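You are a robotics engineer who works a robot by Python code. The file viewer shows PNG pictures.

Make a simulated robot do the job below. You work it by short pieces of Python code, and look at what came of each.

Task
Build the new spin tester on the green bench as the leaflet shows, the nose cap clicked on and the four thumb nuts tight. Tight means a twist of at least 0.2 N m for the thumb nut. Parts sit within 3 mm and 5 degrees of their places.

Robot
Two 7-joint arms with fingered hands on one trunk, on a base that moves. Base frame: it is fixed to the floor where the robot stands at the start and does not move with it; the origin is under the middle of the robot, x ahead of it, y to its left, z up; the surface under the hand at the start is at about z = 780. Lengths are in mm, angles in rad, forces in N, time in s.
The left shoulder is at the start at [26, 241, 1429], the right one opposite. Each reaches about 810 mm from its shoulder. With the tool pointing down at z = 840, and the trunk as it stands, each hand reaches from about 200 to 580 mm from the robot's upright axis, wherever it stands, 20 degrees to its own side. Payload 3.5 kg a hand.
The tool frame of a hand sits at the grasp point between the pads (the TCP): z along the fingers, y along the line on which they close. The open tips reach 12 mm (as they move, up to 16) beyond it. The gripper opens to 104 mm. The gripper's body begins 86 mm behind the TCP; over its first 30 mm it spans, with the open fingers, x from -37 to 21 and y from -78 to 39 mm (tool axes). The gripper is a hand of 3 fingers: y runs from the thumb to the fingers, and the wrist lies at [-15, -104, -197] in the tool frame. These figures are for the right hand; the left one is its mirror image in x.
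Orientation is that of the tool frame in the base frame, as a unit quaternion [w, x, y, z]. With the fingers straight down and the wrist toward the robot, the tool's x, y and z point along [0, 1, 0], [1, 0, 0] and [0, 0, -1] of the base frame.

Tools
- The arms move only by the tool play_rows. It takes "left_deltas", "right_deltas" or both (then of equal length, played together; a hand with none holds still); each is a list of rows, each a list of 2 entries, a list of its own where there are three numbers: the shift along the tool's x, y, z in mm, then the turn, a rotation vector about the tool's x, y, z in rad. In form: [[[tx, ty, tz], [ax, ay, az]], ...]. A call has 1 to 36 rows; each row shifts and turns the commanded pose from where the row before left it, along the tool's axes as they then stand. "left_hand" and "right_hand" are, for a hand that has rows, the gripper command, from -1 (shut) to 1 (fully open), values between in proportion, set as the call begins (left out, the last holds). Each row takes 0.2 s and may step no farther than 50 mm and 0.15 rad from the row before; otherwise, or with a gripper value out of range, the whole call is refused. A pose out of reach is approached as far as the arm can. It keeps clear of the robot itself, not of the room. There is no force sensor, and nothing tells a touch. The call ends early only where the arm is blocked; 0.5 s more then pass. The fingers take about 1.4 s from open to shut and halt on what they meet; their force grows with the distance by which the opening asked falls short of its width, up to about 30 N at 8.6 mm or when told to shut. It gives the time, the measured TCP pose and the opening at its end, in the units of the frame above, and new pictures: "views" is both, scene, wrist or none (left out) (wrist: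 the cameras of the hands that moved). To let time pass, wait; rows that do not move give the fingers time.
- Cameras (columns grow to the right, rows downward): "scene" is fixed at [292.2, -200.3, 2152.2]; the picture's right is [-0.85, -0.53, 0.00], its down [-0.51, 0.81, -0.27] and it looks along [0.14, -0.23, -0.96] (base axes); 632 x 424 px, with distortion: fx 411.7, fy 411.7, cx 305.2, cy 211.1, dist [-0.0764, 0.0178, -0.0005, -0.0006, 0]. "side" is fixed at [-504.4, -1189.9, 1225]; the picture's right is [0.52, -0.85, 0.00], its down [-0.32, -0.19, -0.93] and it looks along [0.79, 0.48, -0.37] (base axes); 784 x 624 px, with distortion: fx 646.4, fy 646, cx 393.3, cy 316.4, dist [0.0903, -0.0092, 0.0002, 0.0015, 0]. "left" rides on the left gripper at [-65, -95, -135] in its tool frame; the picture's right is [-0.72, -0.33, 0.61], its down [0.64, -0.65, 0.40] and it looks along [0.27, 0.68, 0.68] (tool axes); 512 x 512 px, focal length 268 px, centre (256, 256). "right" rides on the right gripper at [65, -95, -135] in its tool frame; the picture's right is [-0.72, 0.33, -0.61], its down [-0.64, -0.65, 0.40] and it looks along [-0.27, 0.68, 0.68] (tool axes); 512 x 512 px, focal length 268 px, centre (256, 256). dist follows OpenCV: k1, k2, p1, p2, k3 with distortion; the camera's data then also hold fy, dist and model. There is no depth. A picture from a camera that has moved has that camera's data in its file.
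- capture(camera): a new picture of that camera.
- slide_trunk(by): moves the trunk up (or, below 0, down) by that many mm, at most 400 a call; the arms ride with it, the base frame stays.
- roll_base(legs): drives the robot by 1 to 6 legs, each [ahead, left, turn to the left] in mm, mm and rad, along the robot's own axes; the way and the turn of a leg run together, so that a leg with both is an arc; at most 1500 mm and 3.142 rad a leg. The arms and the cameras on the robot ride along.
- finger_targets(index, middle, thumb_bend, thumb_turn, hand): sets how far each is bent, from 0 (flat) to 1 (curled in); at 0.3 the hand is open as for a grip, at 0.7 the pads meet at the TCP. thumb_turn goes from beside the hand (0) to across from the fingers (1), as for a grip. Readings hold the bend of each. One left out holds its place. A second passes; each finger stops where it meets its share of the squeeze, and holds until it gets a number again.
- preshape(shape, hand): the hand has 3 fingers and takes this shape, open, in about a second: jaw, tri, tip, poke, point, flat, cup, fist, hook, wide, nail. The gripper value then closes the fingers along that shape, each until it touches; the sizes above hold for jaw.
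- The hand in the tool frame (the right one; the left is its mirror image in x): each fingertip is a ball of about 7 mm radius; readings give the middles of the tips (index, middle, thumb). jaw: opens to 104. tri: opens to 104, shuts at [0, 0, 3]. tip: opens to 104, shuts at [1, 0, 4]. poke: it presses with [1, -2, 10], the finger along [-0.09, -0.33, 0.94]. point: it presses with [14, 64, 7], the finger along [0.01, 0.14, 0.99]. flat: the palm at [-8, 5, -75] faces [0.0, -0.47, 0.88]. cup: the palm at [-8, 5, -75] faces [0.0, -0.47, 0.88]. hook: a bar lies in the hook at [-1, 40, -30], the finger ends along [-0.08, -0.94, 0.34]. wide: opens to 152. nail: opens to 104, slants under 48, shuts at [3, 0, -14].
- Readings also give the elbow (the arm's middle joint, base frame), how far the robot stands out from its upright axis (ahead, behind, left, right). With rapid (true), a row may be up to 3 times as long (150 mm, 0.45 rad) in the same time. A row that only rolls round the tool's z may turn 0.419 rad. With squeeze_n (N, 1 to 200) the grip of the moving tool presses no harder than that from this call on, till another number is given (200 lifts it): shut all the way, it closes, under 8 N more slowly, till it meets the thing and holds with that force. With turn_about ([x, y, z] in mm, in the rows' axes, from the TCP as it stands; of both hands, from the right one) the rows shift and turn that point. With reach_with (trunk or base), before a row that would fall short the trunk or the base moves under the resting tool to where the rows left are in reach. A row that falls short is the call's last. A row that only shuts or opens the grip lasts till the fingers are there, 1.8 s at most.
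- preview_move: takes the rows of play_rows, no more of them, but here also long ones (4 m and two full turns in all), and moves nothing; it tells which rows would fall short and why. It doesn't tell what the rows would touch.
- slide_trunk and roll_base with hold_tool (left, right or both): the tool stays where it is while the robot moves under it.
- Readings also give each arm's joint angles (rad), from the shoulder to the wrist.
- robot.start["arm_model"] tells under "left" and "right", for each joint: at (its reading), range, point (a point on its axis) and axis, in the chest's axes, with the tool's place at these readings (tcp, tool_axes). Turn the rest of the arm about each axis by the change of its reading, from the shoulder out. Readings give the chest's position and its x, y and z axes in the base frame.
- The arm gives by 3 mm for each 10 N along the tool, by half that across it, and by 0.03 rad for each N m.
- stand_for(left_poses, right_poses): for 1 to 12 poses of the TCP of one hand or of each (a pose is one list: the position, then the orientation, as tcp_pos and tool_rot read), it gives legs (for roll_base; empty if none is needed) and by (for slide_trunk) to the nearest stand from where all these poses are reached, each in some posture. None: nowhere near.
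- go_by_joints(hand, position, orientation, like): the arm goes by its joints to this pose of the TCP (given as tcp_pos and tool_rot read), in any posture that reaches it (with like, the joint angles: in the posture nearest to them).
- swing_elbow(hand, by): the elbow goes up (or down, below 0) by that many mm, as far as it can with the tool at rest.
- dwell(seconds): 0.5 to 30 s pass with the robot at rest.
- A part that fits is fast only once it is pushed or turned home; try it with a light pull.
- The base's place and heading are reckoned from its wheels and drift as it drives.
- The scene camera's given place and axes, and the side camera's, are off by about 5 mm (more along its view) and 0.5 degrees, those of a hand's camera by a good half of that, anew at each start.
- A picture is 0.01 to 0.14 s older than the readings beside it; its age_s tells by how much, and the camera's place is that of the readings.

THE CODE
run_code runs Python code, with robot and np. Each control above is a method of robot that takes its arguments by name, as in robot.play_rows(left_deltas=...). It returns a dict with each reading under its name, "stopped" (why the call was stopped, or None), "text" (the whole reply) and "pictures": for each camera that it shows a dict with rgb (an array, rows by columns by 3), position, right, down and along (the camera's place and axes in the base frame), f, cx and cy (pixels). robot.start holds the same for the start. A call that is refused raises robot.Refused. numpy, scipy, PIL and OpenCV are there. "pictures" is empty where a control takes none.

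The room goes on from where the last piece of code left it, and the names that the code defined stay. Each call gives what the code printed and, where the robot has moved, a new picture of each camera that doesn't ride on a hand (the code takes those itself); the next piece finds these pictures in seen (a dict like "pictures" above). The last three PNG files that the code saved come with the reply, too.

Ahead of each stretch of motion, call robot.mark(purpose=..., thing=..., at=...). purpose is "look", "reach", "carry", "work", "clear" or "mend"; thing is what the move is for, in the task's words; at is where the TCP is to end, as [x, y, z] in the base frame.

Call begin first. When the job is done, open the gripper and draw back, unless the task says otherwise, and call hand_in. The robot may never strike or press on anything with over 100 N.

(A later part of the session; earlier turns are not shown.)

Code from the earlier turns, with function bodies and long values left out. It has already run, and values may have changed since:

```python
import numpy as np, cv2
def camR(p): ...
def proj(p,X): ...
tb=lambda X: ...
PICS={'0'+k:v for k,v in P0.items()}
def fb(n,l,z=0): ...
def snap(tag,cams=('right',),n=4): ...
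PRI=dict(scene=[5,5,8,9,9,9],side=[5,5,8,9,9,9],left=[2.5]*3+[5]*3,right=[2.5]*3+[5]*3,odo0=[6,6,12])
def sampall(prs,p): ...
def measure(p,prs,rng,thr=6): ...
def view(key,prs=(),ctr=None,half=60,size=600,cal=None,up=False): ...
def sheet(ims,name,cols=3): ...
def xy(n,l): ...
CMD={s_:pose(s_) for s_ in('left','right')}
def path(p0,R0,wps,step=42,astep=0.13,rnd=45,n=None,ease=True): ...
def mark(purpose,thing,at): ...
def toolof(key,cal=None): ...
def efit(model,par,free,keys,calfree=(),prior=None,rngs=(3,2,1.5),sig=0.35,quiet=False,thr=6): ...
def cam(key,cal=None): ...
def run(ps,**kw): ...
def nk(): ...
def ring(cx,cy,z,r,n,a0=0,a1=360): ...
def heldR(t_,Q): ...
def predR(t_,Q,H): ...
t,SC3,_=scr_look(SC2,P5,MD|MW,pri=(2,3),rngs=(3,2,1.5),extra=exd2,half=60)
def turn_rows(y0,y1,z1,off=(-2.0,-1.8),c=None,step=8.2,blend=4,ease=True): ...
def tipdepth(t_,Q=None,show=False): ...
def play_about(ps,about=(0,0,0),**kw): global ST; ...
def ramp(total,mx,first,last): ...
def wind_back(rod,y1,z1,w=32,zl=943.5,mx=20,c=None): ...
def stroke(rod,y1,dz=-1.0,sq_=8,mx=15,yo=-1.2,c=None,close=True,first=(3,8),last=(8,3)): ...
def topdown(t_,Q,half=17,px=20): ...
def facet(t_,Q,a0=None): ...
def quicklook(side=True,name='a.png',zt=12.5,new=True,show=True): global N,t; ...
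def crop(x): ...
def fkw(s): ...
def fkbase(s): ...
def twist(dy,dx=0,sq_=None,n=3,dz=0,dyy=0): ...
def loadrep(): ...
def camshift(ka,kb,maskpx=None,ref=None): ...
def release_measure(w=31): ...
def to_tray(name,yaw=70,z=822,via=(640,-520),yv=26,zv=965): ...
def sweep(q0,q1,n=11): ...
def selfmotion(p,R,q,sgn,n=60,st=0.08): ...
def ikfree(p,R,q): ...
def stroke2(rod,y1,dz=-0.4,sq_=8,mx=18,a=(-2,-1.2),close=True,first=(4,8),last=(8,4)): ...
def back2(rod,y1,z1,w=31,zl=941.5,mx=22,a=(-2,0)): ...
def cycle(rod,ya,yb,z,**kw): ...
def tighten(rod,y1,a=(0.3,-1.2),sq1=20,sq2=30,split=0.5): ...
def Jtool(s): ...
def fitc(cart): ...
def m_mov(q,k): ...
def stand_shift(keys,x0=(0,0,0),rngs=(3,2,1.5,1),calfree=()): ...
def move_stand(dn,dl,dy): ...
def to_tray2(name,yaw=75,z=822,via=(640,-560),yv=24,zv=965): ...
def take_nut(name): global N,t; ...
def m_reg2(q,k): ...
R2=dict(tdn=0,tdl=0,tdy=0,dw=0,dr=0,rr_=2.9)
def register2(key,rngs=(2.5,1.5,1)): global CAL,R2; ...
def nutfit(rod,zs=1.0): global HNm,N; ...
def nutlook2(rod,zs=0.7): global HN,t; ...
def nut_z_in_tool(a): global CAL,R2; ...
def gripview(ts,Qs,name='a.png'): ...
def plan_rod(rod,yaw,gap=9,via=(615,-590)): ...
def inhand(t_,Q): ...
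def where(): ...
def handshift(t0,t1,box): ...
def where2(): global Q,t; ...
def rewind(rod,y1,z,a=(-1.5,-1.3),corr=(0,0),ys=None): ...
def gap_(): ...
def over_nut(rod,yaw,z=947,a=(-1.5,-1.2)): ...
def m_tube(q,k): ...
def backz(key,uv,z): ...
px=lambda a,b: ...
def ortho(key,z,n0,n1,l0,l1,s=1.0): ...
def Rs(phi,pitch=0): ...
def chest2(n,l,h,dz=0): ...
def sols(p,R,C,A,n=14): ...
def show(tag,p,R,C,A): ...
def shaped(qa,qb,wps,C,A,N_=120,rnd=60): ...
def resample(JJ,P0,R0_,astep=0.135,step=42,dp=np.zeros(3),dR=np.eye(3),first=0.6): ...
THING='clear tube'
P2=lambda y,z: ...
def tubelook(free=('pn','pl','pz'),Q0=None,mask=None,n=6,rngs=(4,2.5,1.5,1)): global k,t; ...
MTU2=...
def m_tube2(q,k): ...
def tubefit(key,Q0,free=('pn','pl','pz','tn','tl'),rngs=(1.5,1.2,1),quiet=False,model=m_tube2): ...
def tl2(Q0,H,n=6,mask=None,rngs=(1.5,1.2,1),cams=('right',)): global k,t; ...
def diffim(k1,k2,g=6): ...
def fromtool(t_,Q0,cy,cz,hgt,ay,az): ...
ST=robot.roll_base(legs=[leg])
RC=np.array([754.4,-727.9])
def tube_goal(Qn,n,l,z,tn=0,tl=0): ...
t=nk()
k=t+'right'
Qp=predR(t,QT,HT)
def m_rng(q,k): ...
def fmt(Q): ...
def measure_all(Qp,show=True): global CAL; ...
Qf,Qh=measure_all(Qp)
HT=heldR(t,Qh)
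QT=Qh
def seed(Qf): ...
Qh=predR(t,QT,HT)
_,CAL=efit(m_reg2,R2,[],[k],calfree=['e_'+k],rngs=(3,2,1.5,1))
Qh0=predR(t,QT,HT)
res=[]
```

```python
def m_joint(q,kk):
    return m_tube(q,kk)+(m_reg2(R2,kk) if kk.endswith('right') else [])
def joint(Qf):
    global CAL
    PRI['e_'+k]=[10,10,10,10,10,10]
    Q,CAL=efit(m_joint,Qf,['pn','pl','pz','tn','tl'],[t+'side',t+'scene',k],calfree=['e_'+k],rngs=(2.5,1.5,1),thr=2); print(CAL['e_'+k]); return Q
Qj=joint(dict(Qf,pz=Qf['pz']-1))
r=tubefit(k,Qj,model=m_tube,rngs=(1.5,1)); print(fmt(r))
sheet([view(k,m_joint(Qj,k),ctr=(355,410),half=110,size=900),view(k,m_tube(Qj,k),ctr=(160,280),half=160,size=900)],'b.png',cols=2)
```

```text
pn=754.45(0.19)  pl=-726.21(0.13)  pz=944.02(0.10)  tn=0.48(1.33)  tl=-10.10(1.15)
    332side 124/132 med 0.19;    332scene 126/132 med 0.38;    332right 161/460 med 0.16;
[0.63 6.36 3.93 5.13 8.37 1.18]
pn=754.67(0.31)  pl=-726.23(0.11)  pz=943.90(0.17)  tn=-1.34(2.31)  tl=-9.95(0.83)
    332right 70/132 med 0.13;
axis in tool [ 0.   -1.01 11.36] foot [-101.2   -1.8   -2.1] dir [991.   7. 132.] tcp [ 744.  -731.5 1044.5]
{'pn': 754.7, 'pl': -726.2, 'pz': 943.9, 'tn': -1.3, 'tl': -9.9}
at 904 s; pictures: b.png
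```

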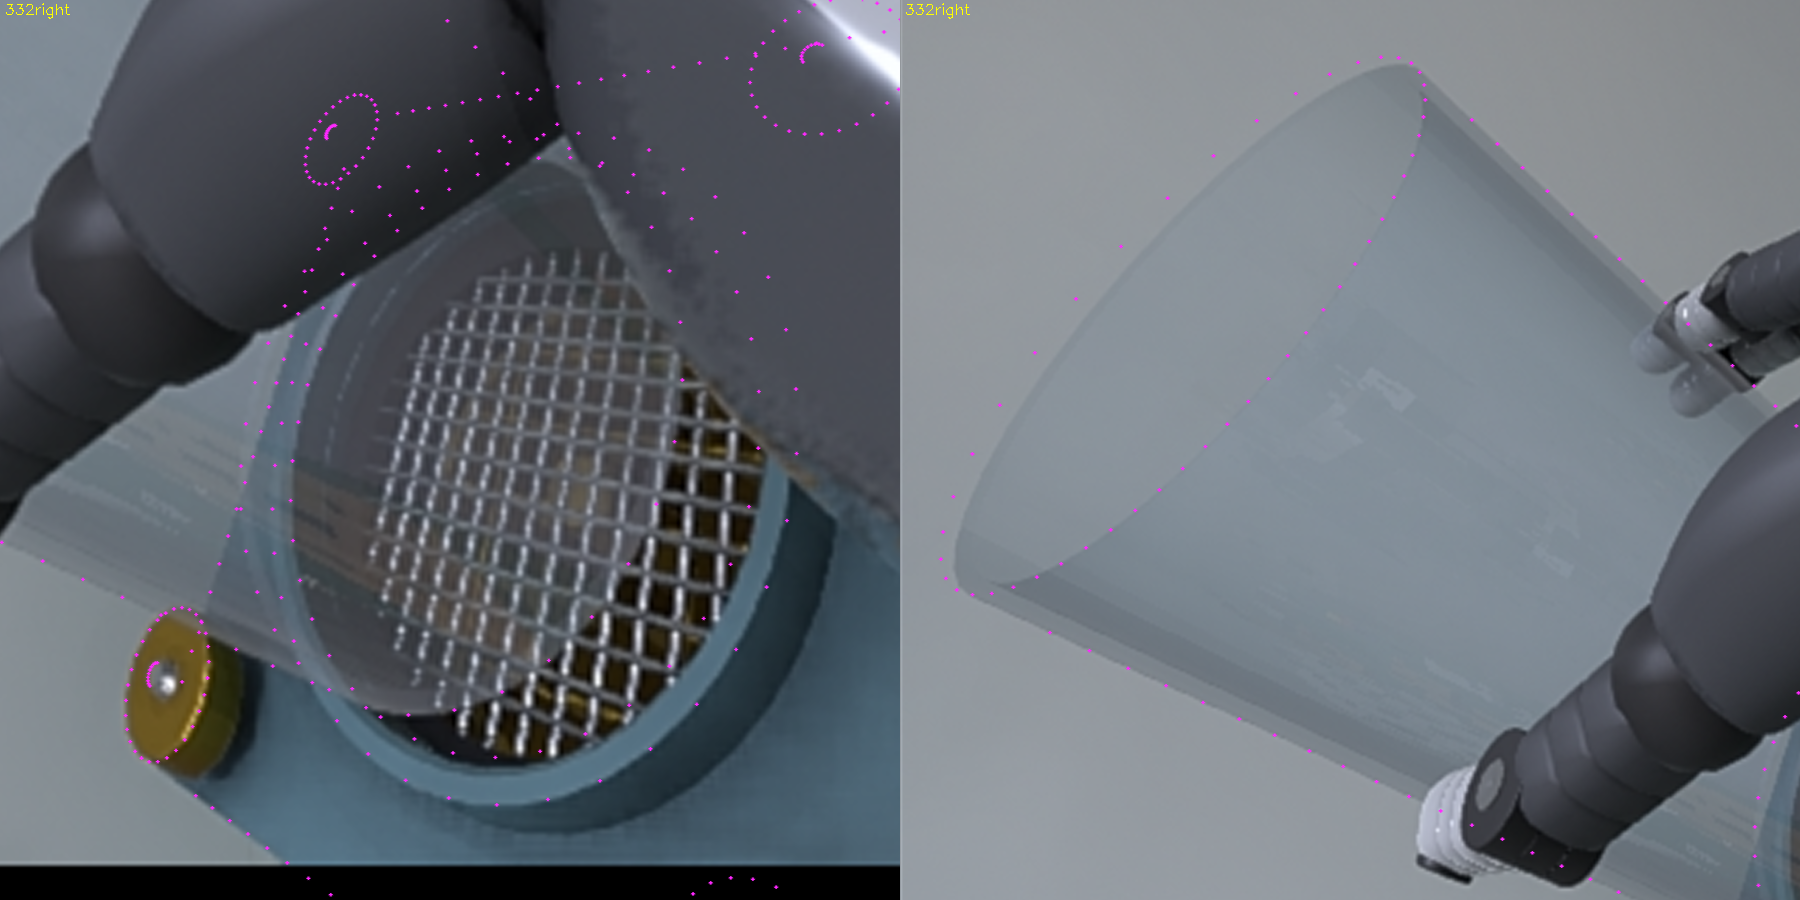

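```python
RC=np.array([754.1,-727.9]); QT=Qj; HT=heldR(t,Qj)
def step_to(Qn,n,l,z,rows=3,tn=0,tl=0):
    g=tube_goal(Qn,n,l,z,tn,tl); p,R=CMD['right']; ps=path(p,R,[g],n=rows); print('d',tb(g[0]-p)); return ps
def look3(Qexp,show=True):
    global t,k,QT,HT
    e0=CAL['e_'+k].copy(); t=nk(); snap(t,('right','side','scene'),6); k=t+'right'; PICS[k]['mask']=MTU2; CAL['e_'+k]=e0
    Qf,_=efit(m_tube,Qexp,['pn','pl','pz','tn','tl'],[t+'side',t+'scene'],rngs=(2,1.5,1),thr=2)
    seed(Qf); CAL['e_'+k][3:]=0
    Qj=joint(Qf); QT=Qj; HT=heldR(t,Qj); print('foot in tool',np.round(HT[0],1),np.round(HT[1][:,2]*1000),'w',ST['right_width'])
    if show:
        c=fb(*RC,930); sheet([view(k,m_joint(Qj,k),ctr=(355,410),half=110,size=800),view(t+'side',m_tube(Qj,t+'side'),ctr=c,half=50,size=800),view(k,ctr=(355,410),half=110,size=800),view(t+'side',ctr=c,half=50,size=800)],'a.png',cols=2)
    return Qj
ps=step_to(Qj,RC[0],RC[1]-0.2,933.0); mark('carry',THING,ps[-1][0]); run(ps)
Qj=look3(dict(Qj,pn=RC[0],pl=RC[1],pz=933,tn=0,tl=0))
```

```text
d [ -0.4   -0.87 -10.98]
right t=905.3 at [ 740.84 -739.7  1032.6 ] yaw -74.1 meas-cmd [13.56 -4.81 -4.41] rot [ 6.25 -2.18 -5.39] w=110.4 q=[-0.326, 0.295, 0.047, 1.583, 1.651, 1.272, 0.464] chest z 1387.6 stopped=None
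pn=751.04(0.33)  pl=-728.25(0.27)  pz=932.97(0.16)  tn=37.45(2.34)  tl=7.16(2.03)
    333side 101/132 med 0.34;    333scene 125/132 med 0.34;
pn=749.88(0.23)  pl=-728.72(0.16)  pz=932.79(0.14)  tn=44.45(1.76)  tl=10.39(1.43)
    333side 106/132 med 0.32;    333scene 125/132 med 0.35;    333right 121/460 med 0.34;
[ -3.63   5.29   0.69  -4.12 -16.27  -3.96]
foot in tool [-102.8   -0.6   -3.1] [985.  -4. 173.] w 110.4
at 905 s; pictures: scene, side, a.png
```

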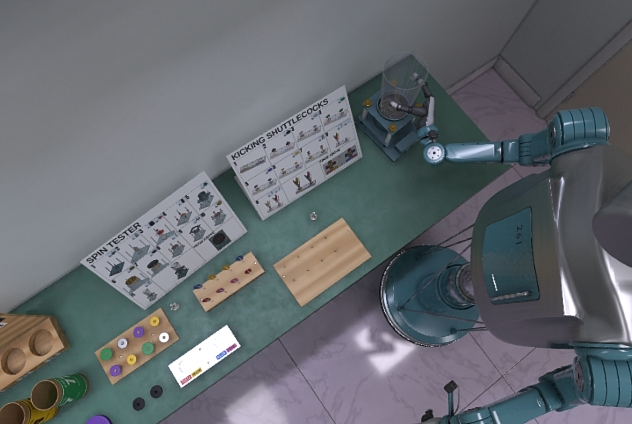

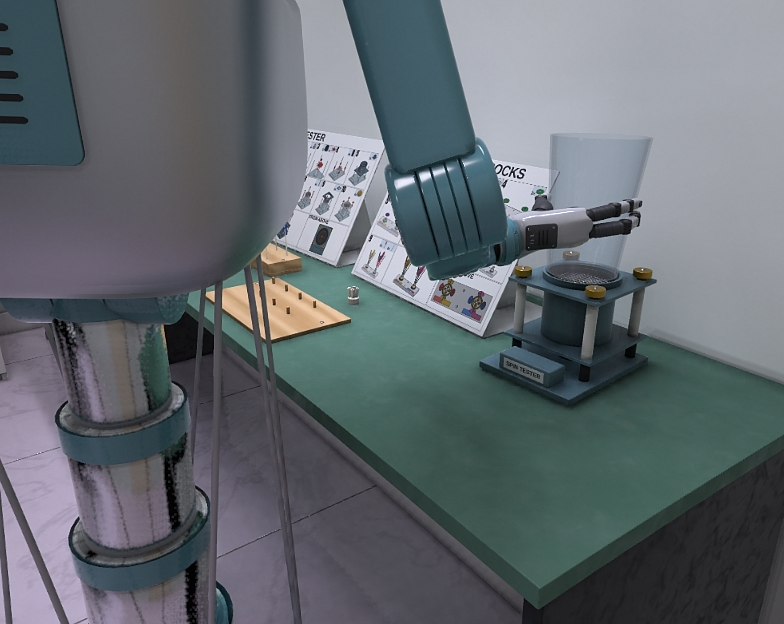

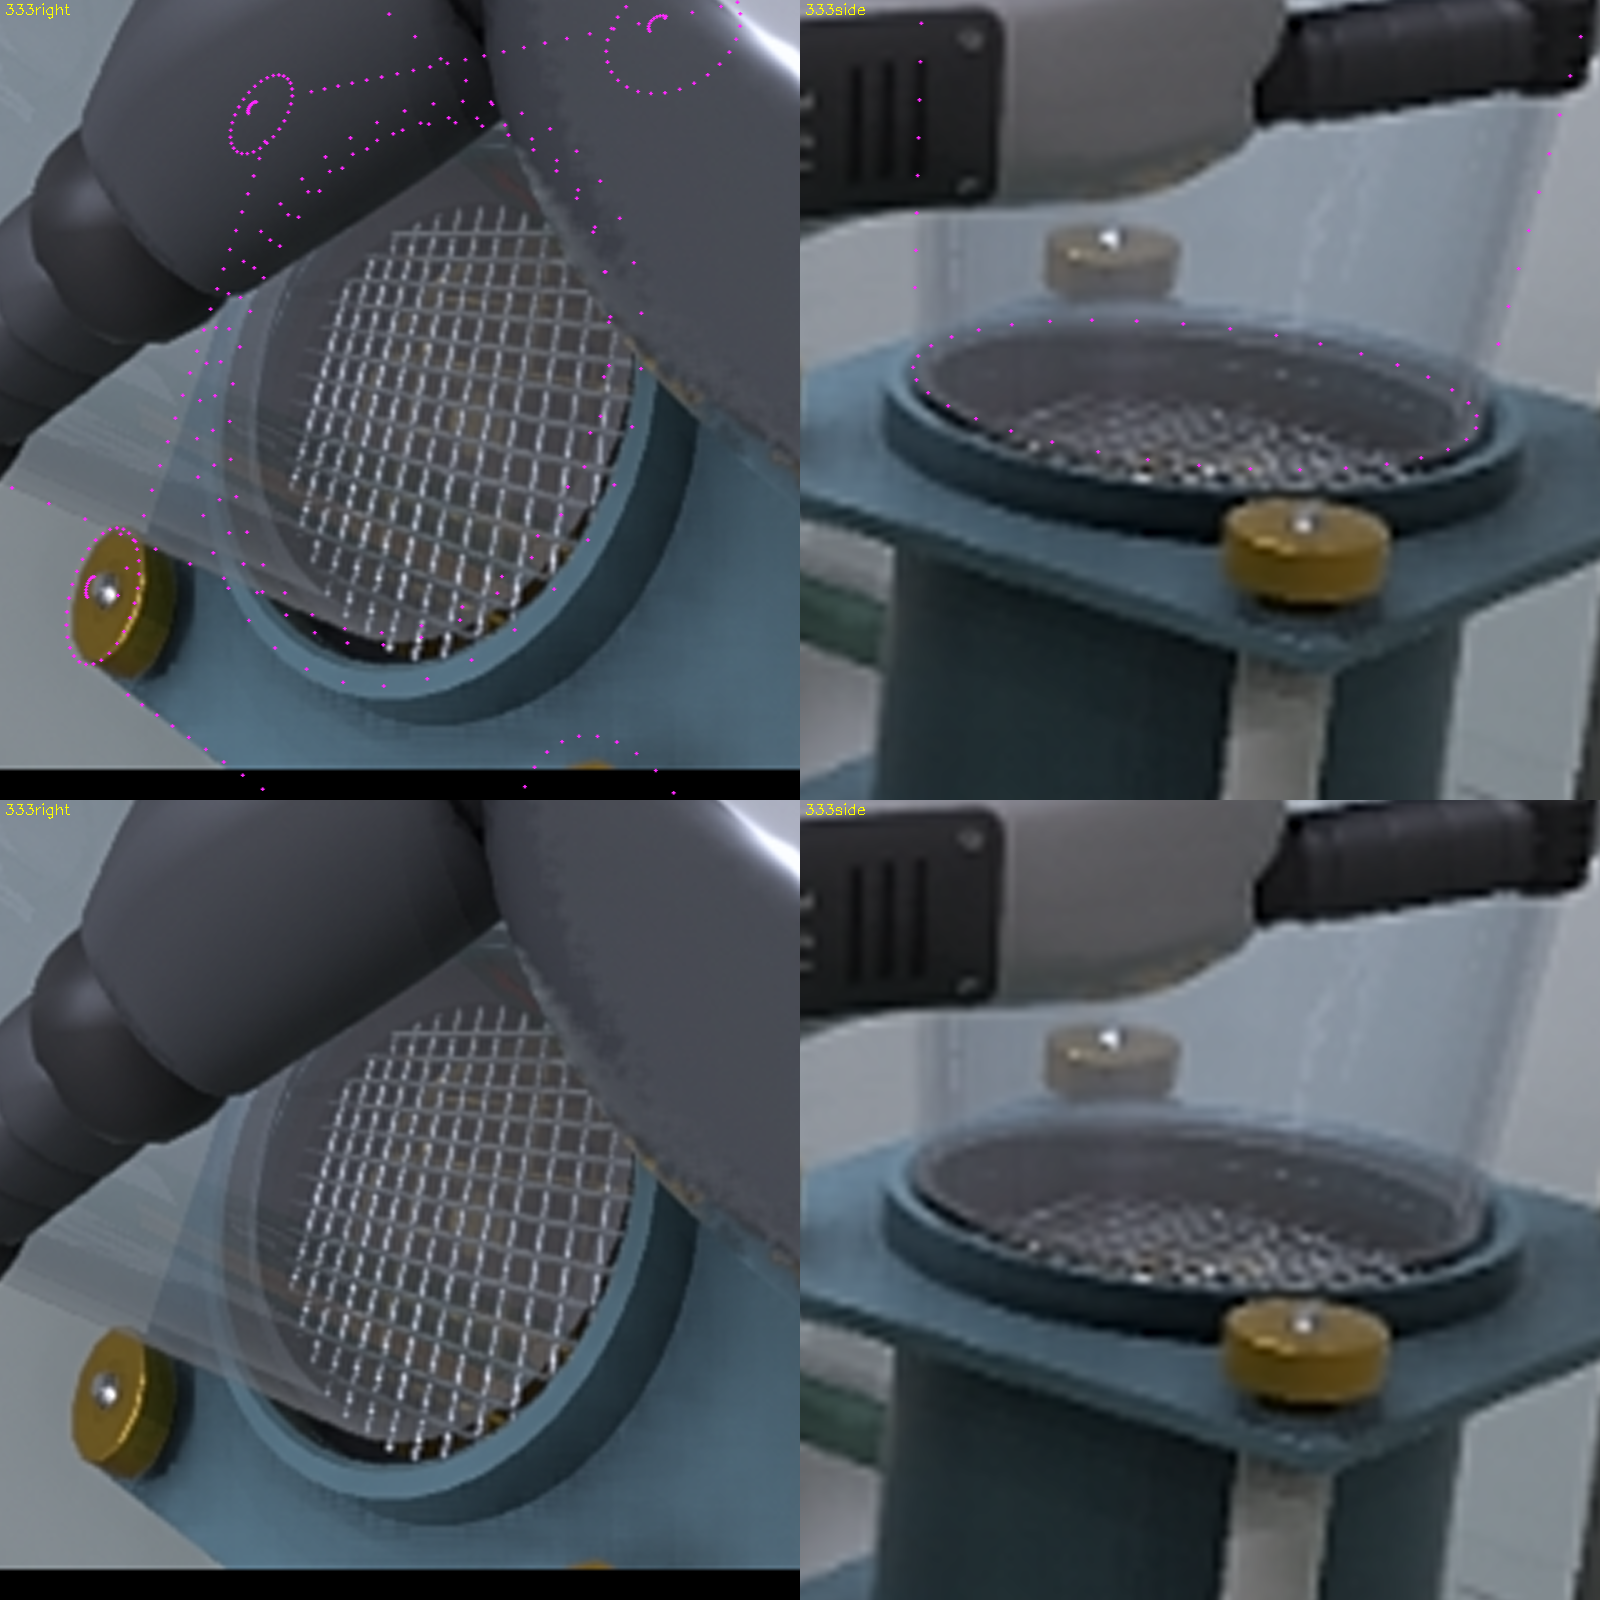

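```python
def reg_hand(e0):
    global CAL
    CAL['e_'+k]=np.array(e0,float); PRI['e_'+k]=[10,10,10,8,8,8]
    _,CAL=efit(m_reg2,R2,[],[k],calfree=['e_'+k],rngs=(2.5,1.5,1),quiet=True)
def score(Q,keys,model=m_tube):
    s=0
    for kk in keys:
        m,n_,w=measure(cam(kk),model(Q,kk),1.2,2); p=cam(kk); e=((proj(p,sampall(model(Q,kk),p)[0])-m)*n_).sum(1); s+=np.sum((w>0)*np.exp(-e*e/2/0.4**2))
    return s
def multi(Q0,keys,starts,model=m_tube):
    R_=[]
    for dn,dl,dz,dtn,dtl in starts:
        Q,_=efit(model,dict(Q0,pn=Q0['pn']+dn,pl=Q0['pl']+dl,pz=Q0['pz']+dz,tn=Q0['tn']+dtn,tl=Q0['tl']+dtl),['pn','pl','pz','tn','tl'],keys,rngs=(2,1.3,1),thr=2,quiet=True); R_.append((score(Q,keys,model),Q))
    R_.sort(key=lambda x:-x[0])
    for s,Q in R_[:4]: print(round(s,1),fmt(Q))
    return R_[0][1]
reg_hand(CAL['e_332right']); print(CAL['e_'+k],tb(toolof(k)[0]))
STS=[(dn,dl,dz,-dn*10,-dl*10) for dn in(-2,0,2) for dl in(-1,1) for dz in(-1,0.5)]
Qf=multi(Qj,[t+'side',t+'scene'],STS); Qh=multi(Qj,[k],STS)
c=fb(*RC,930); sheet([view(k,m_joint(Qh,k),ctr=(355,410),half=110,size=800),view(t+'side',m_tube(Qf,t+'side'),size=800),view(k,m_tube(Qh,k),ctr=(160,280),half=160,size=800),view(t+'scene',m_tube(Qf,t+'scene'),size=800)],'a.png',cols=2)
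```

```text
[ 0.77  5.66  4.15  4.66 13.    0.91] [ 743.83 -732.31 1033.8 ]
160.4 {'pn': 748.5, 'pl': -729.7, 'pz': 931.9, 'tn': 58.3, 'tl': 20.3}
160.3 {'pn': 748.2, 'pl': -729.4, 'pz': 931.9, 'tn': 59.6, 'tl': 19.7}
159.8 {'pn': 748.0, 'pl': -729.2, 'pz': 931.9, 'tn': 61.2, 'tl': 17.6}
159.8 {'pn': 748.0, 'pl': -729.2, 'pz': 931.9, 'tn': 60.9, 'tl': 18.0}
56.0 {'pn': 748.9, 'pl': -729.8, 'pz': 932.2, 'tn': 56.1, 'tl': 23.9}
56.0 {'pn': 748.9, 'pl': -729.8, 'pz': 932.2, 'tn': 56.0, 'tl': 23.9}
56.0 {'pn': 748.9, 'pl': -729.8, 'pz': 932.2, 'tn': 55.7, 'tl': 23.9}
51.8 {'pn': 751.4, 'pl': -729.7, 'pz': 931.6, 'tn': 43.0, 'tl': 22.8}
at 905 s; pictures: a.png
```

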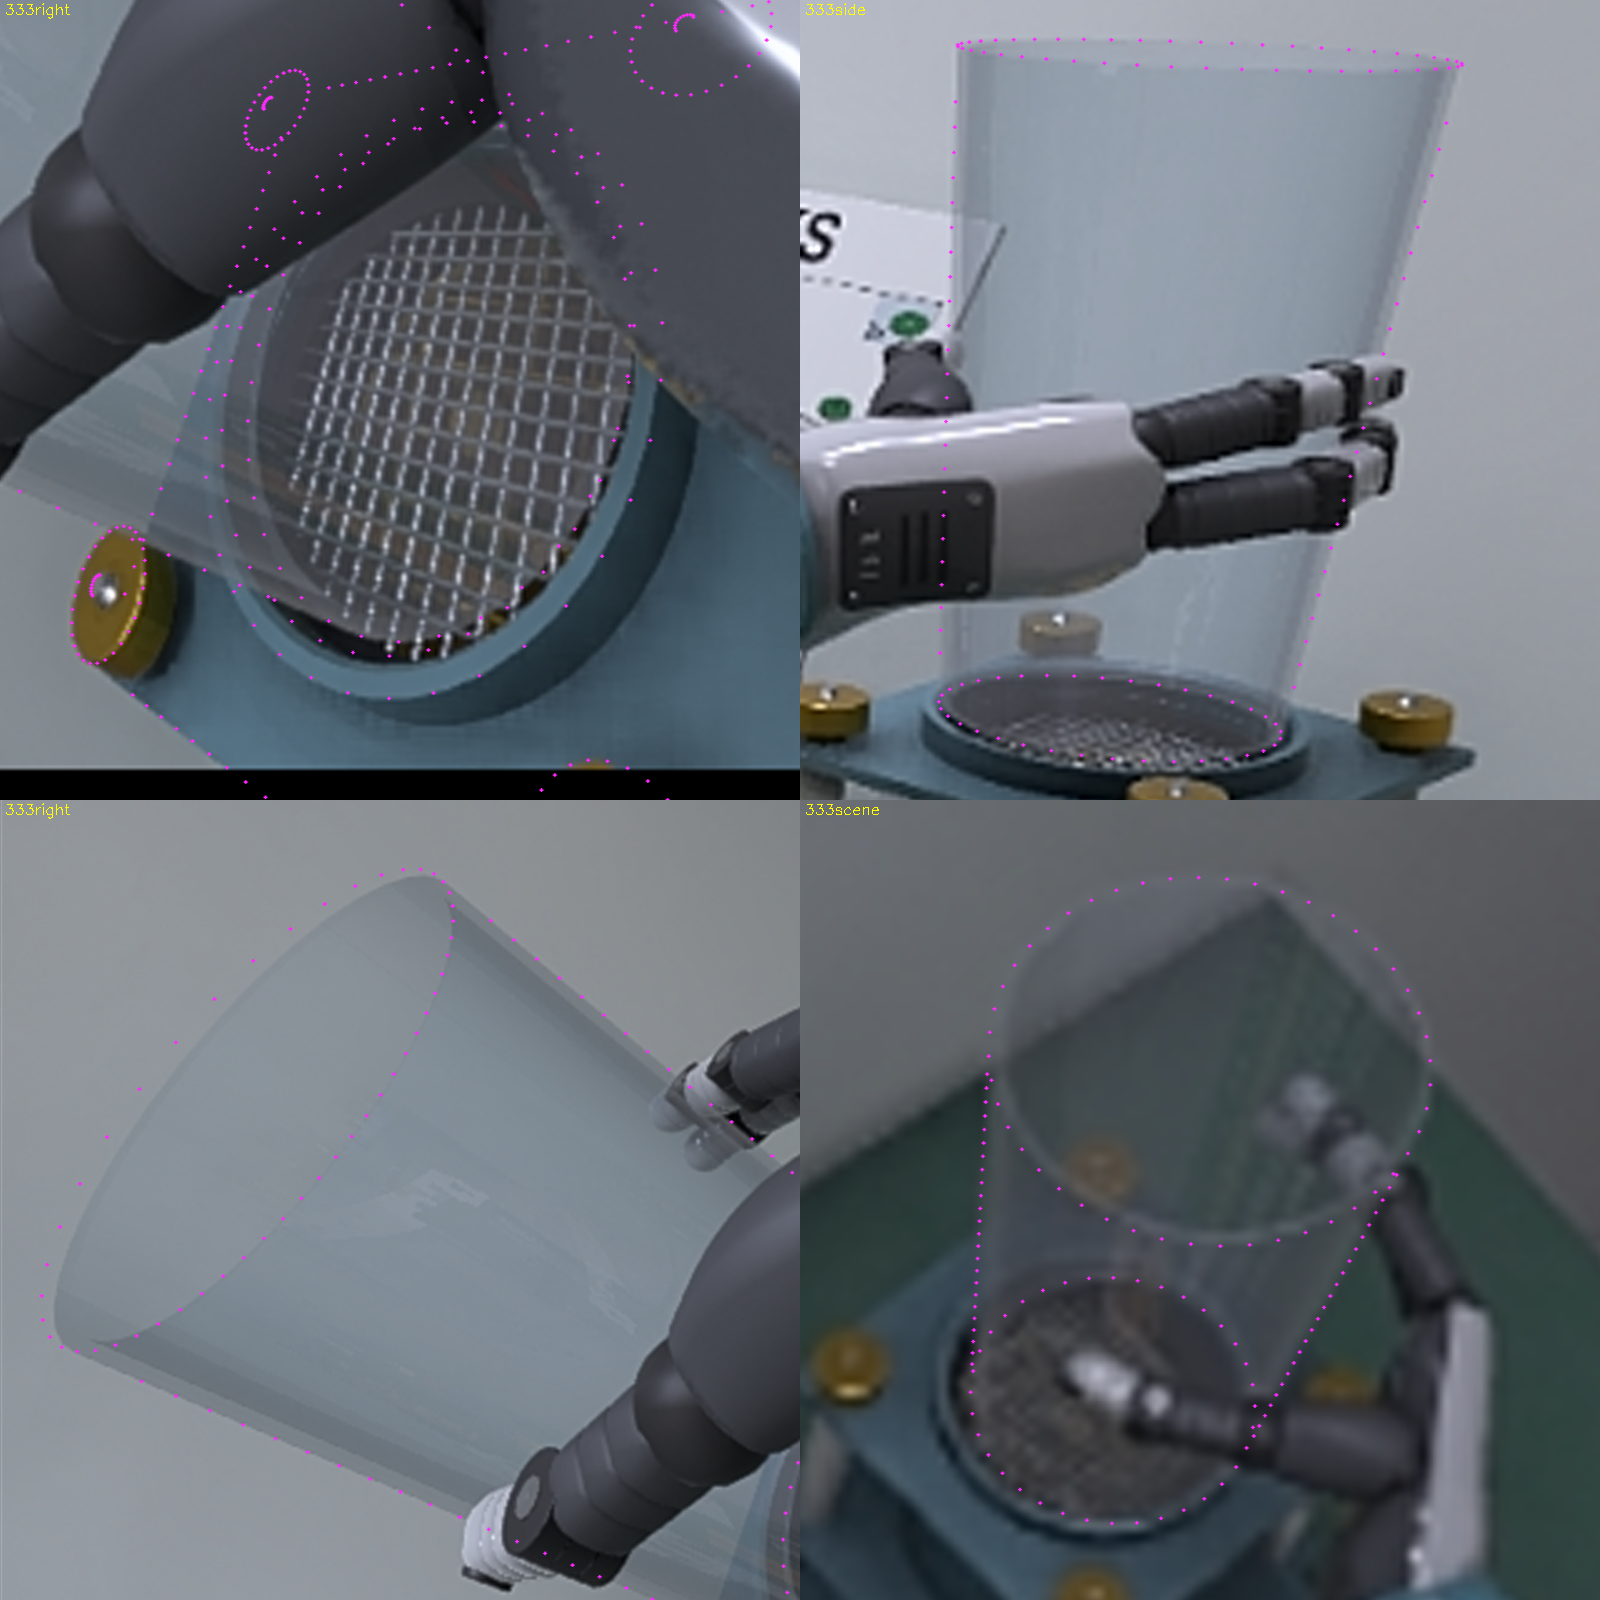

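```python
Qn={x:(0.5*(Qf[x]+Qh[x]) if x in('pn','pl','pz','tn','tl') else Qf[x]) for x in Qf}; QT=Qn; HT=heldR(t,Qn)
ps=step_to(Qn,RC[0]+1.2,RC[1]+0.4,931.3,rows=4,tn=40,tl=12); mark('carry',THING,ps[-1][0]); run(ps)
def look4(Qexp,starts=STS):
    global t,k,QT,HT
    e0=CAL['e_'+k].copy(); t=nk(); snap(t,('right','side','scene'),6); k=t+'right'; PICS[k]['mask']=MTU2
    reg_hand(e0); print('tcp',tb(toolof(k)[0]),ST['right_width'],ST['right_fingertips'])
    Qf=multi(Qexp,[t+'side',t+'scene'],starts); Qh=multi(Qf,[k],[(0,0,0,0,0),(1,0,0,-8,0),(-1,0,0,8,0),(0,1,0,0,-8),(0,-1,0,0,8)])
    QT=Qf; HT=heldR(t,Qf); print('foot in tool',np.round(HT[0],1),np.round(HT[1][:,2]*1000))
    c=fb(*RC,930); sheet([view(k,m_joint(Qh,k),ctr=(355,410),half=110,size=800),view(t+'side',m_tube(Qf,t+'side'),ctr=c,half=50,size=800),view(k,ctr=(355,410),half=110,size=800),view(t+'side',ctr=c,half=50,size=800)],'a.png',cols=2)
    return Qf,Qh
STS2=[(dn,dl,dz,-dn*10,-dl*10) for dn in(-6,-3,0,2) for dl in(-1,1) for dz in(-1,0.5)]
Qf,Qh=look4(dict(Qn,pn=RC[0]+1,pl=RC[1],pz=931.3,tn=40,tl=12),STS2)
```

```text
d [ 4.85  1.21 -0.9 ]
right t=906.6 at [ 744.64 -737.9  1032.7 ] yaw -74.2 meas-cmd [12.51 -4.22 -3.41] rot [ 7.86 -4.98 -6.27] w=110.4 q=[-0.304, 0.298, 0.045, 1.552, 1.639, 1.272, 0.492] chest z 1387.6 stopped=None
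tcp [ 748.82 -730.55 1033.02] 110.4 [[5.5, 61.0, 0.7], [-11.8, 60.4, 3.5], [-1.1, -63.5, 0.0]]
172.1 {'pn': 755.2, 'pl': -726.7, 'pz': 931.7, 'tn': 42.8, 'tl': 12.8}
171.3 {'pn': 755.2, 'pl': -726.7, 'pz': 931.7, 'tn': 42.5, 'tl': 12.3}
171.0 {'pn': 755.2, 'pl': -726.7, 'pz': 931.7, 'tn': 42.8, 'tl': 13.1}
170.8 {'pn': 755.0, 'pl': -726.8, 'pz': 931.8, 'tn': 43.5, 'tl': 13.2}
54.9 {'pn': 756.7, 'pl': -726.9, 'pz': 931.3, 'tn': 33.5, 'tl': 13.0}
54.9 {'pn': 756.7, 'pl': -726.9, 'pz': 931.3, 'tn': 33.6, 'tl': 13.0}
54.4 {'pn': 756.5, 'pl': -726.9, 'pz': 931.4, 'tn': 34.3, 'tl': 12.9}
50.7 {'pn': 755.3, 'pl': -727.0, 'pz': 931.6, 'tn': 40.6, 'tl': 14.1}
foot in tool [-101.1   -2.1   -9.2] [979.   3. 205.]
at 907 s; pictures: scene, side, a.png
```

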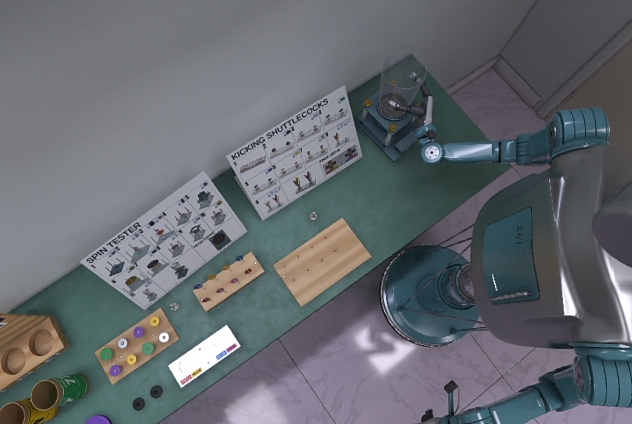

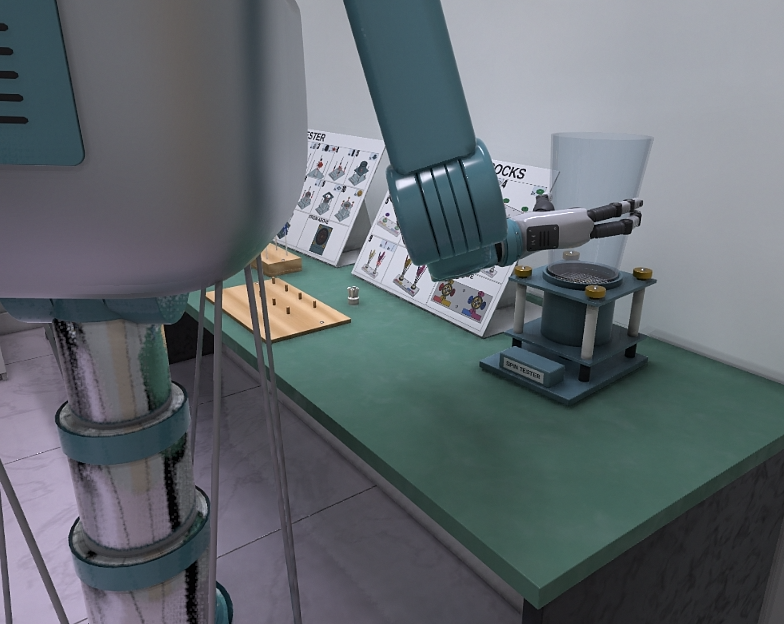

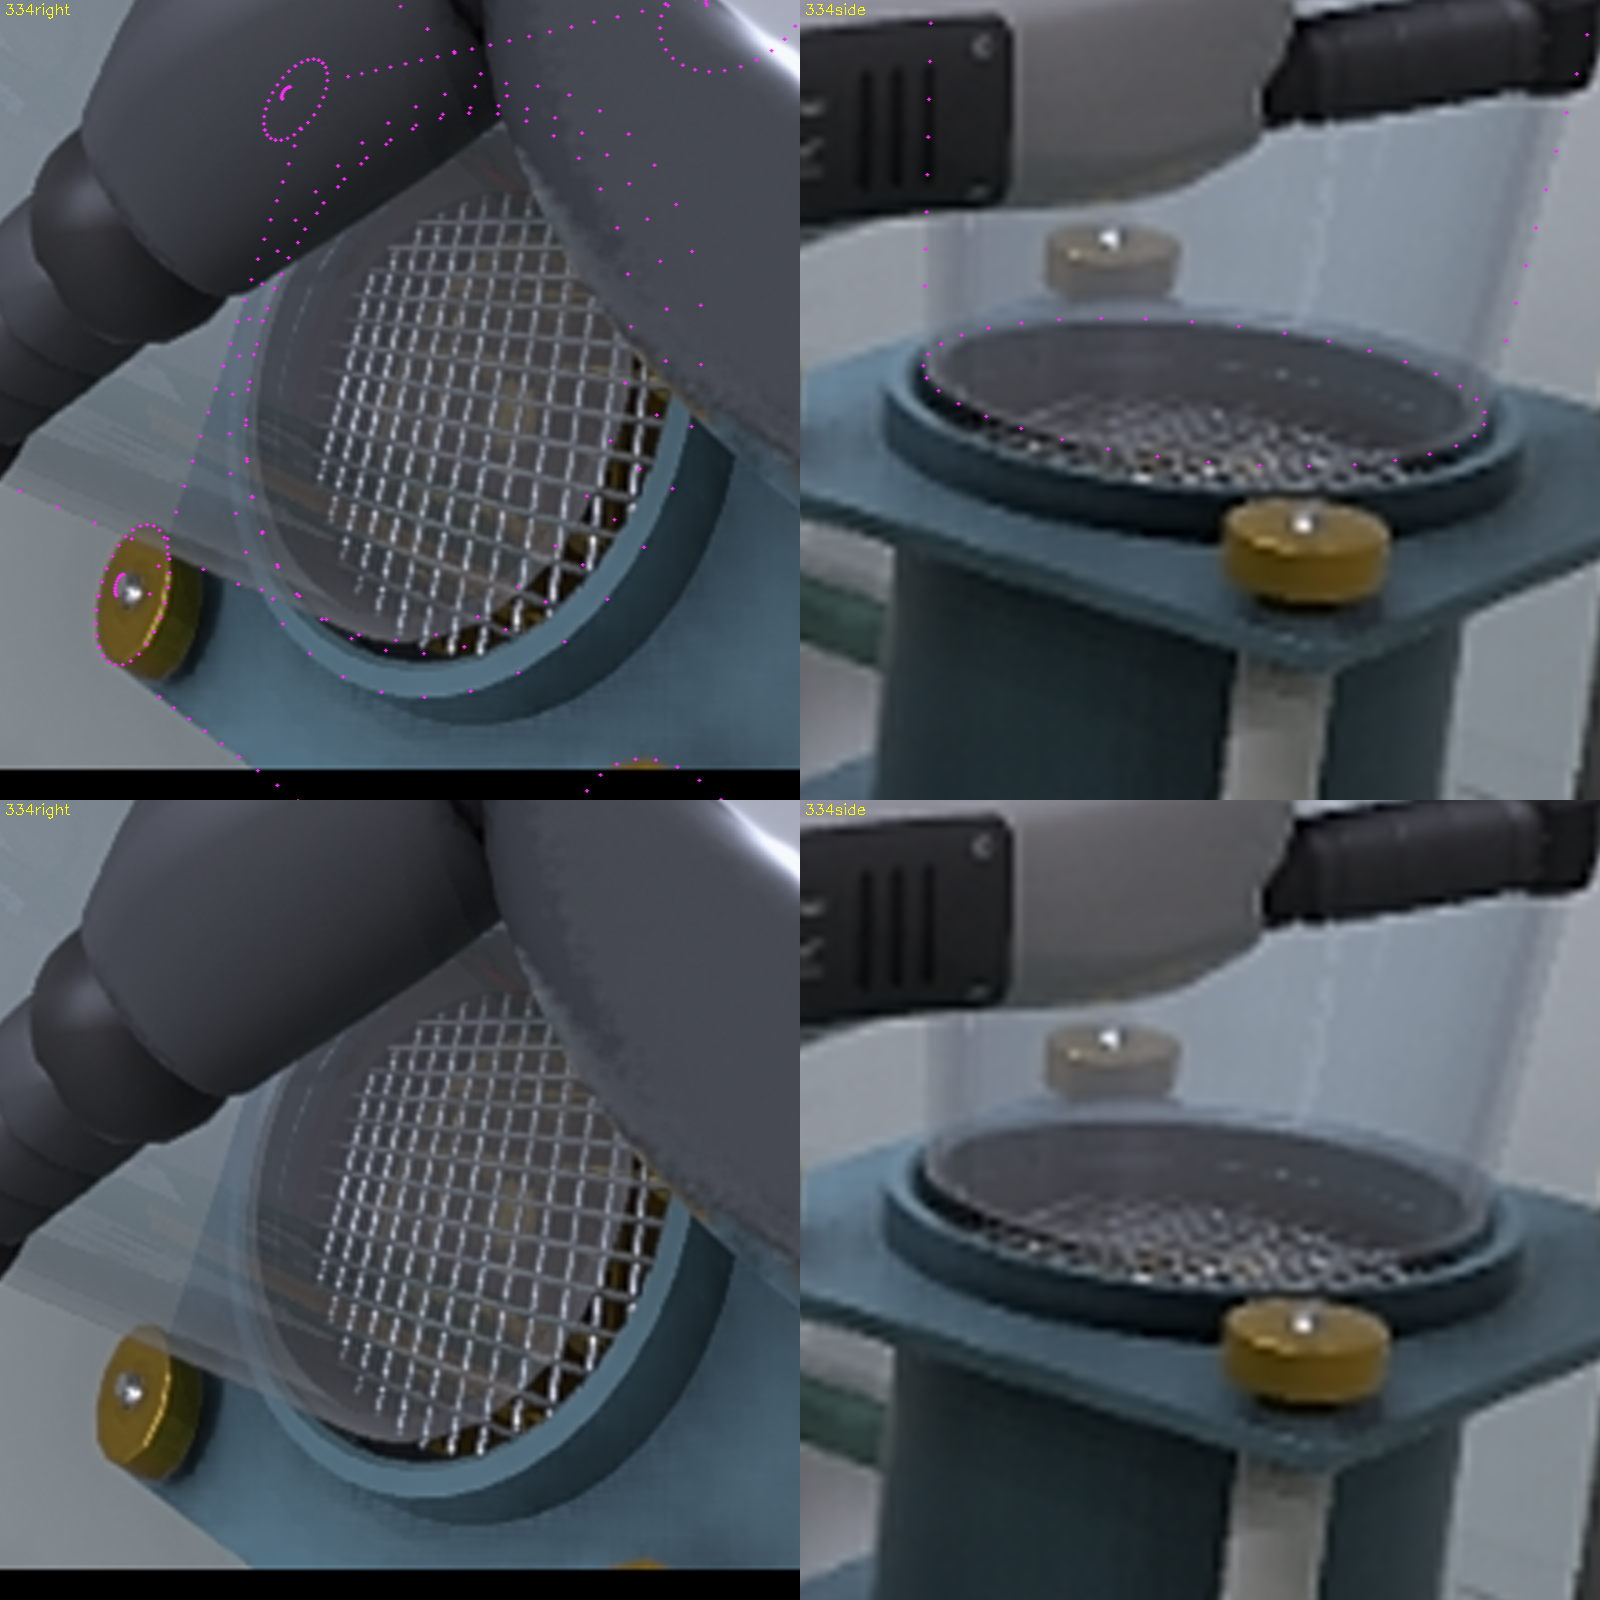

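```python
g1=tube_goal(Qf,RC[0]+0.4,RC[1]+0.3,927.5,32,9); g2=tube_goal(Qf,RC[0]+0.2,RC[1]+0.1,920.0,0,0)
p,R=CMD['right']; ps=path(p,R,[g1,g2],n=6,rnd=1); print(tb(g2[0]-p)); mark('carry',THING,g2[0]); run(ps)
Qf,Qh=look4(dict(Qf,pn=RC[0],pl=RC[1],pz=921.5,tn=0,tl=0),[(0,0,0,0,0),(-1,0,1,15,5),(-1,0,2,35,10),(-3,-1,4,80,25),(1,0,0,-10,0)])
stand_shift([t+'side']);
```

```text
[ -5.21  -2.44 -12.15]
right t=908.2 at [ 739.77 -741.02 1018.9 ] yaw -74.1 meas-cmd [12.85 -4.9  -5.06] rot [ 1.85  1.08 -3.76] w=110.4 q=[-0.284, 0.291, 0.024, 1.459, 1.58, 1.302, 0.602] chest z 1387.6 stopped=None
tcp [ 744.08 -734.36 1019.51] 110.4 [[5.5, 61.0, 0.7], [-11.8, 60.4, 3.5], [-1.1, -63.5, 0.0]]
167.5 {'pn': 753.4, 'pl': -729.0, 'pz': 919.6, 'tn': 1.6, 'tl': 0.9}
167.4 {'pn': 753.4, 'pl': -729.0, 'pz': 919.6, 'tn': 1.8, 'tl': 1.0}
165.2 {'pn': 753.4, 'pl': -728.6, 'pz': 919.7, 'tn': 2.6, 'tl': -1.4}
136.2 {'pn': 751.4, 'pl': -727.6, 'pz': 921.2, 'tn': 22.4, 'tl': -3.2}
54.6 {'pn': 756.1, 'pl': -728.9, 'pz': 918.6, 'tn': -10.8, 'tl': -4.6}
52.6 {'pn': 755.4, 'pl': -728.6, 'pz': 918.8, 'tn': -7.3, 'tl': -6.3}
44.6 {'pn': 753.2, 'pl': -729.0, 'pz': 919.3, 'tn': 4.4, 'tl': -4.3}
44.4 {'pn': 753.1, 'pl': -729.0, 'pz': 919.4, 'tn': 4.8, 'tl': -4.1}
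foot in tool [-99.9  -2.4 -10.4] [978.  -0. 209.]
dn=-0.20(0.20)  dl=0.67(0.15)  dy=0.13(0.11)
    335side 300/328 med 0.25;
at 908 s; pictures: scene, side, a.png
```

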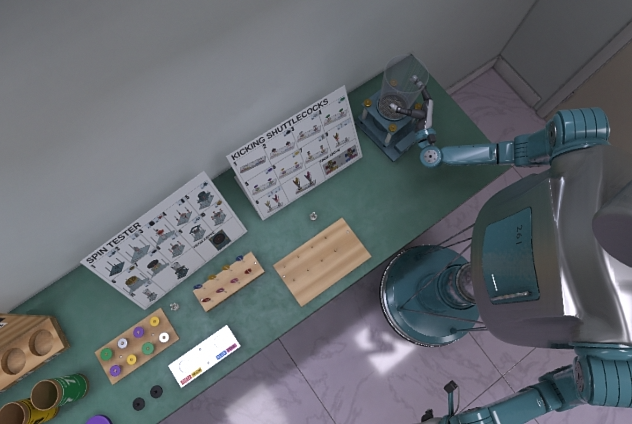

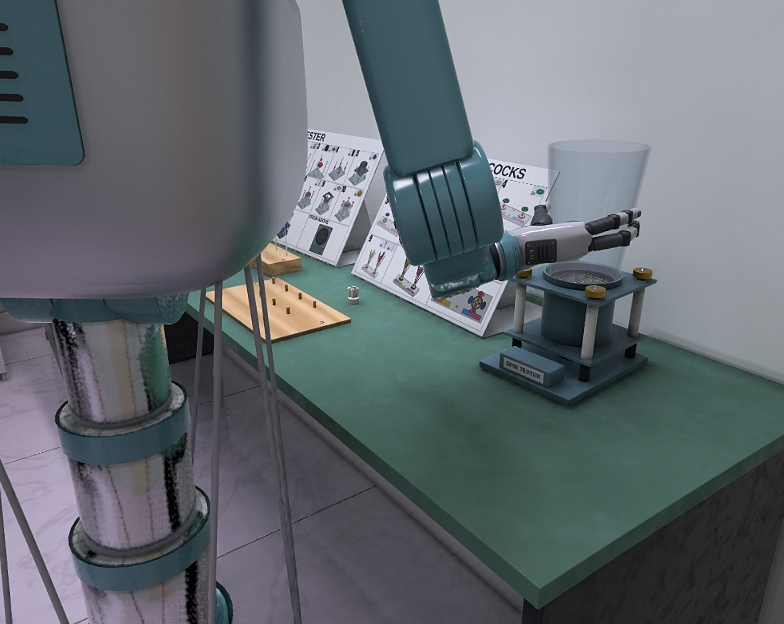

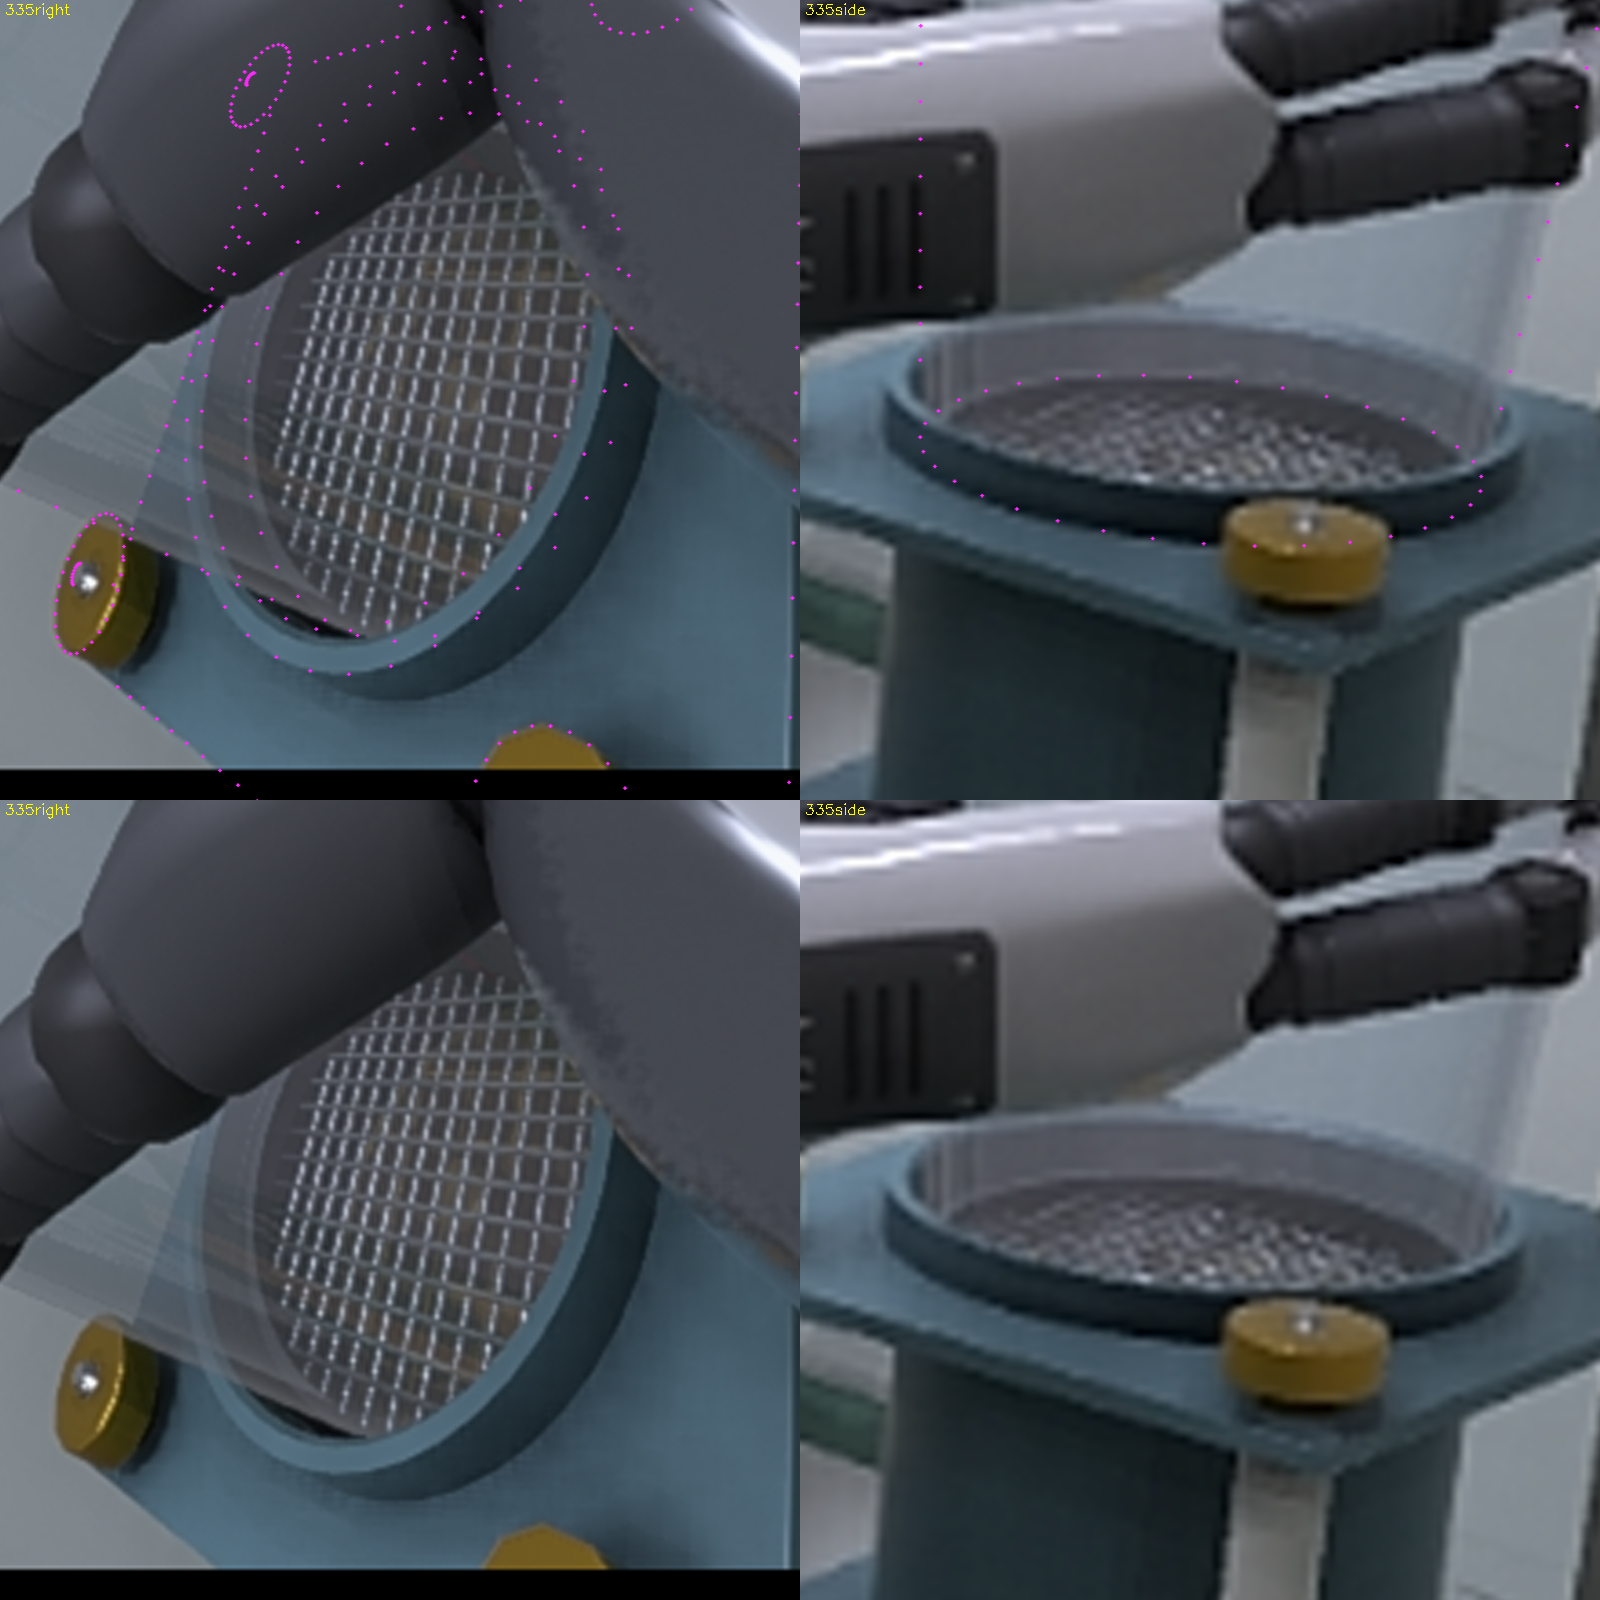

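```python
print({x:round(float(v),1) for x,v in SC3.items()})
c=fb(*RC,925)
def rr_(z,r): 
    a,b=ring(*xy(*RC),z,r,40); return [('p',a,b)]
sheet([view('329side',ctr=c,half=45,size=800),view('329side',rr_(921.3,51)+rr_(917.3,51),ctr=c,half=45,size=800),view('332right',ctr=c,half=80,size=800),view('334right',rr_(921.3,51)+rr_(917.3,51),ctr=c,half=80,size=800)],'a.png',cols=2)
ks=[x for x in PICS if x.endswith('right') and x[:-5].isdigit() and 255<int(x[:-5])<318]; print(ks)
```

```text
{'pn': 755.2, 'pl': -726.4, 'pz': 905.7, 'yaw': 4.8, 'tn': 2.2, 'tl': 0.7, 'ro': 54.8, 'H': 10.5, 'sp': 2.8}
['256right', '257right', '258right', '259right', '260right', '261right', '262right', '263right', '264right', '265right', '266right', '267right', '268right', '269right', '270right', '271right', '272right', '273right', '274right', '275right', '276right', '277right', '278right', '279right', '280right', '281right', '282right', '283right', '284right', '285right', '286right', '287right', '288right', '289right', '290right', '291right', '292right', '293right', '294right', '295right', '296right', '297right', '298right', '299right', '300right', '301right', '302right', '303right', '304right', '305right', '306right', '307right', '308right', '309right', '310right', '311right', '312right', '313right', '314right', '315right', '316right', '317right']
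at 908 s; pictures: a.png
```

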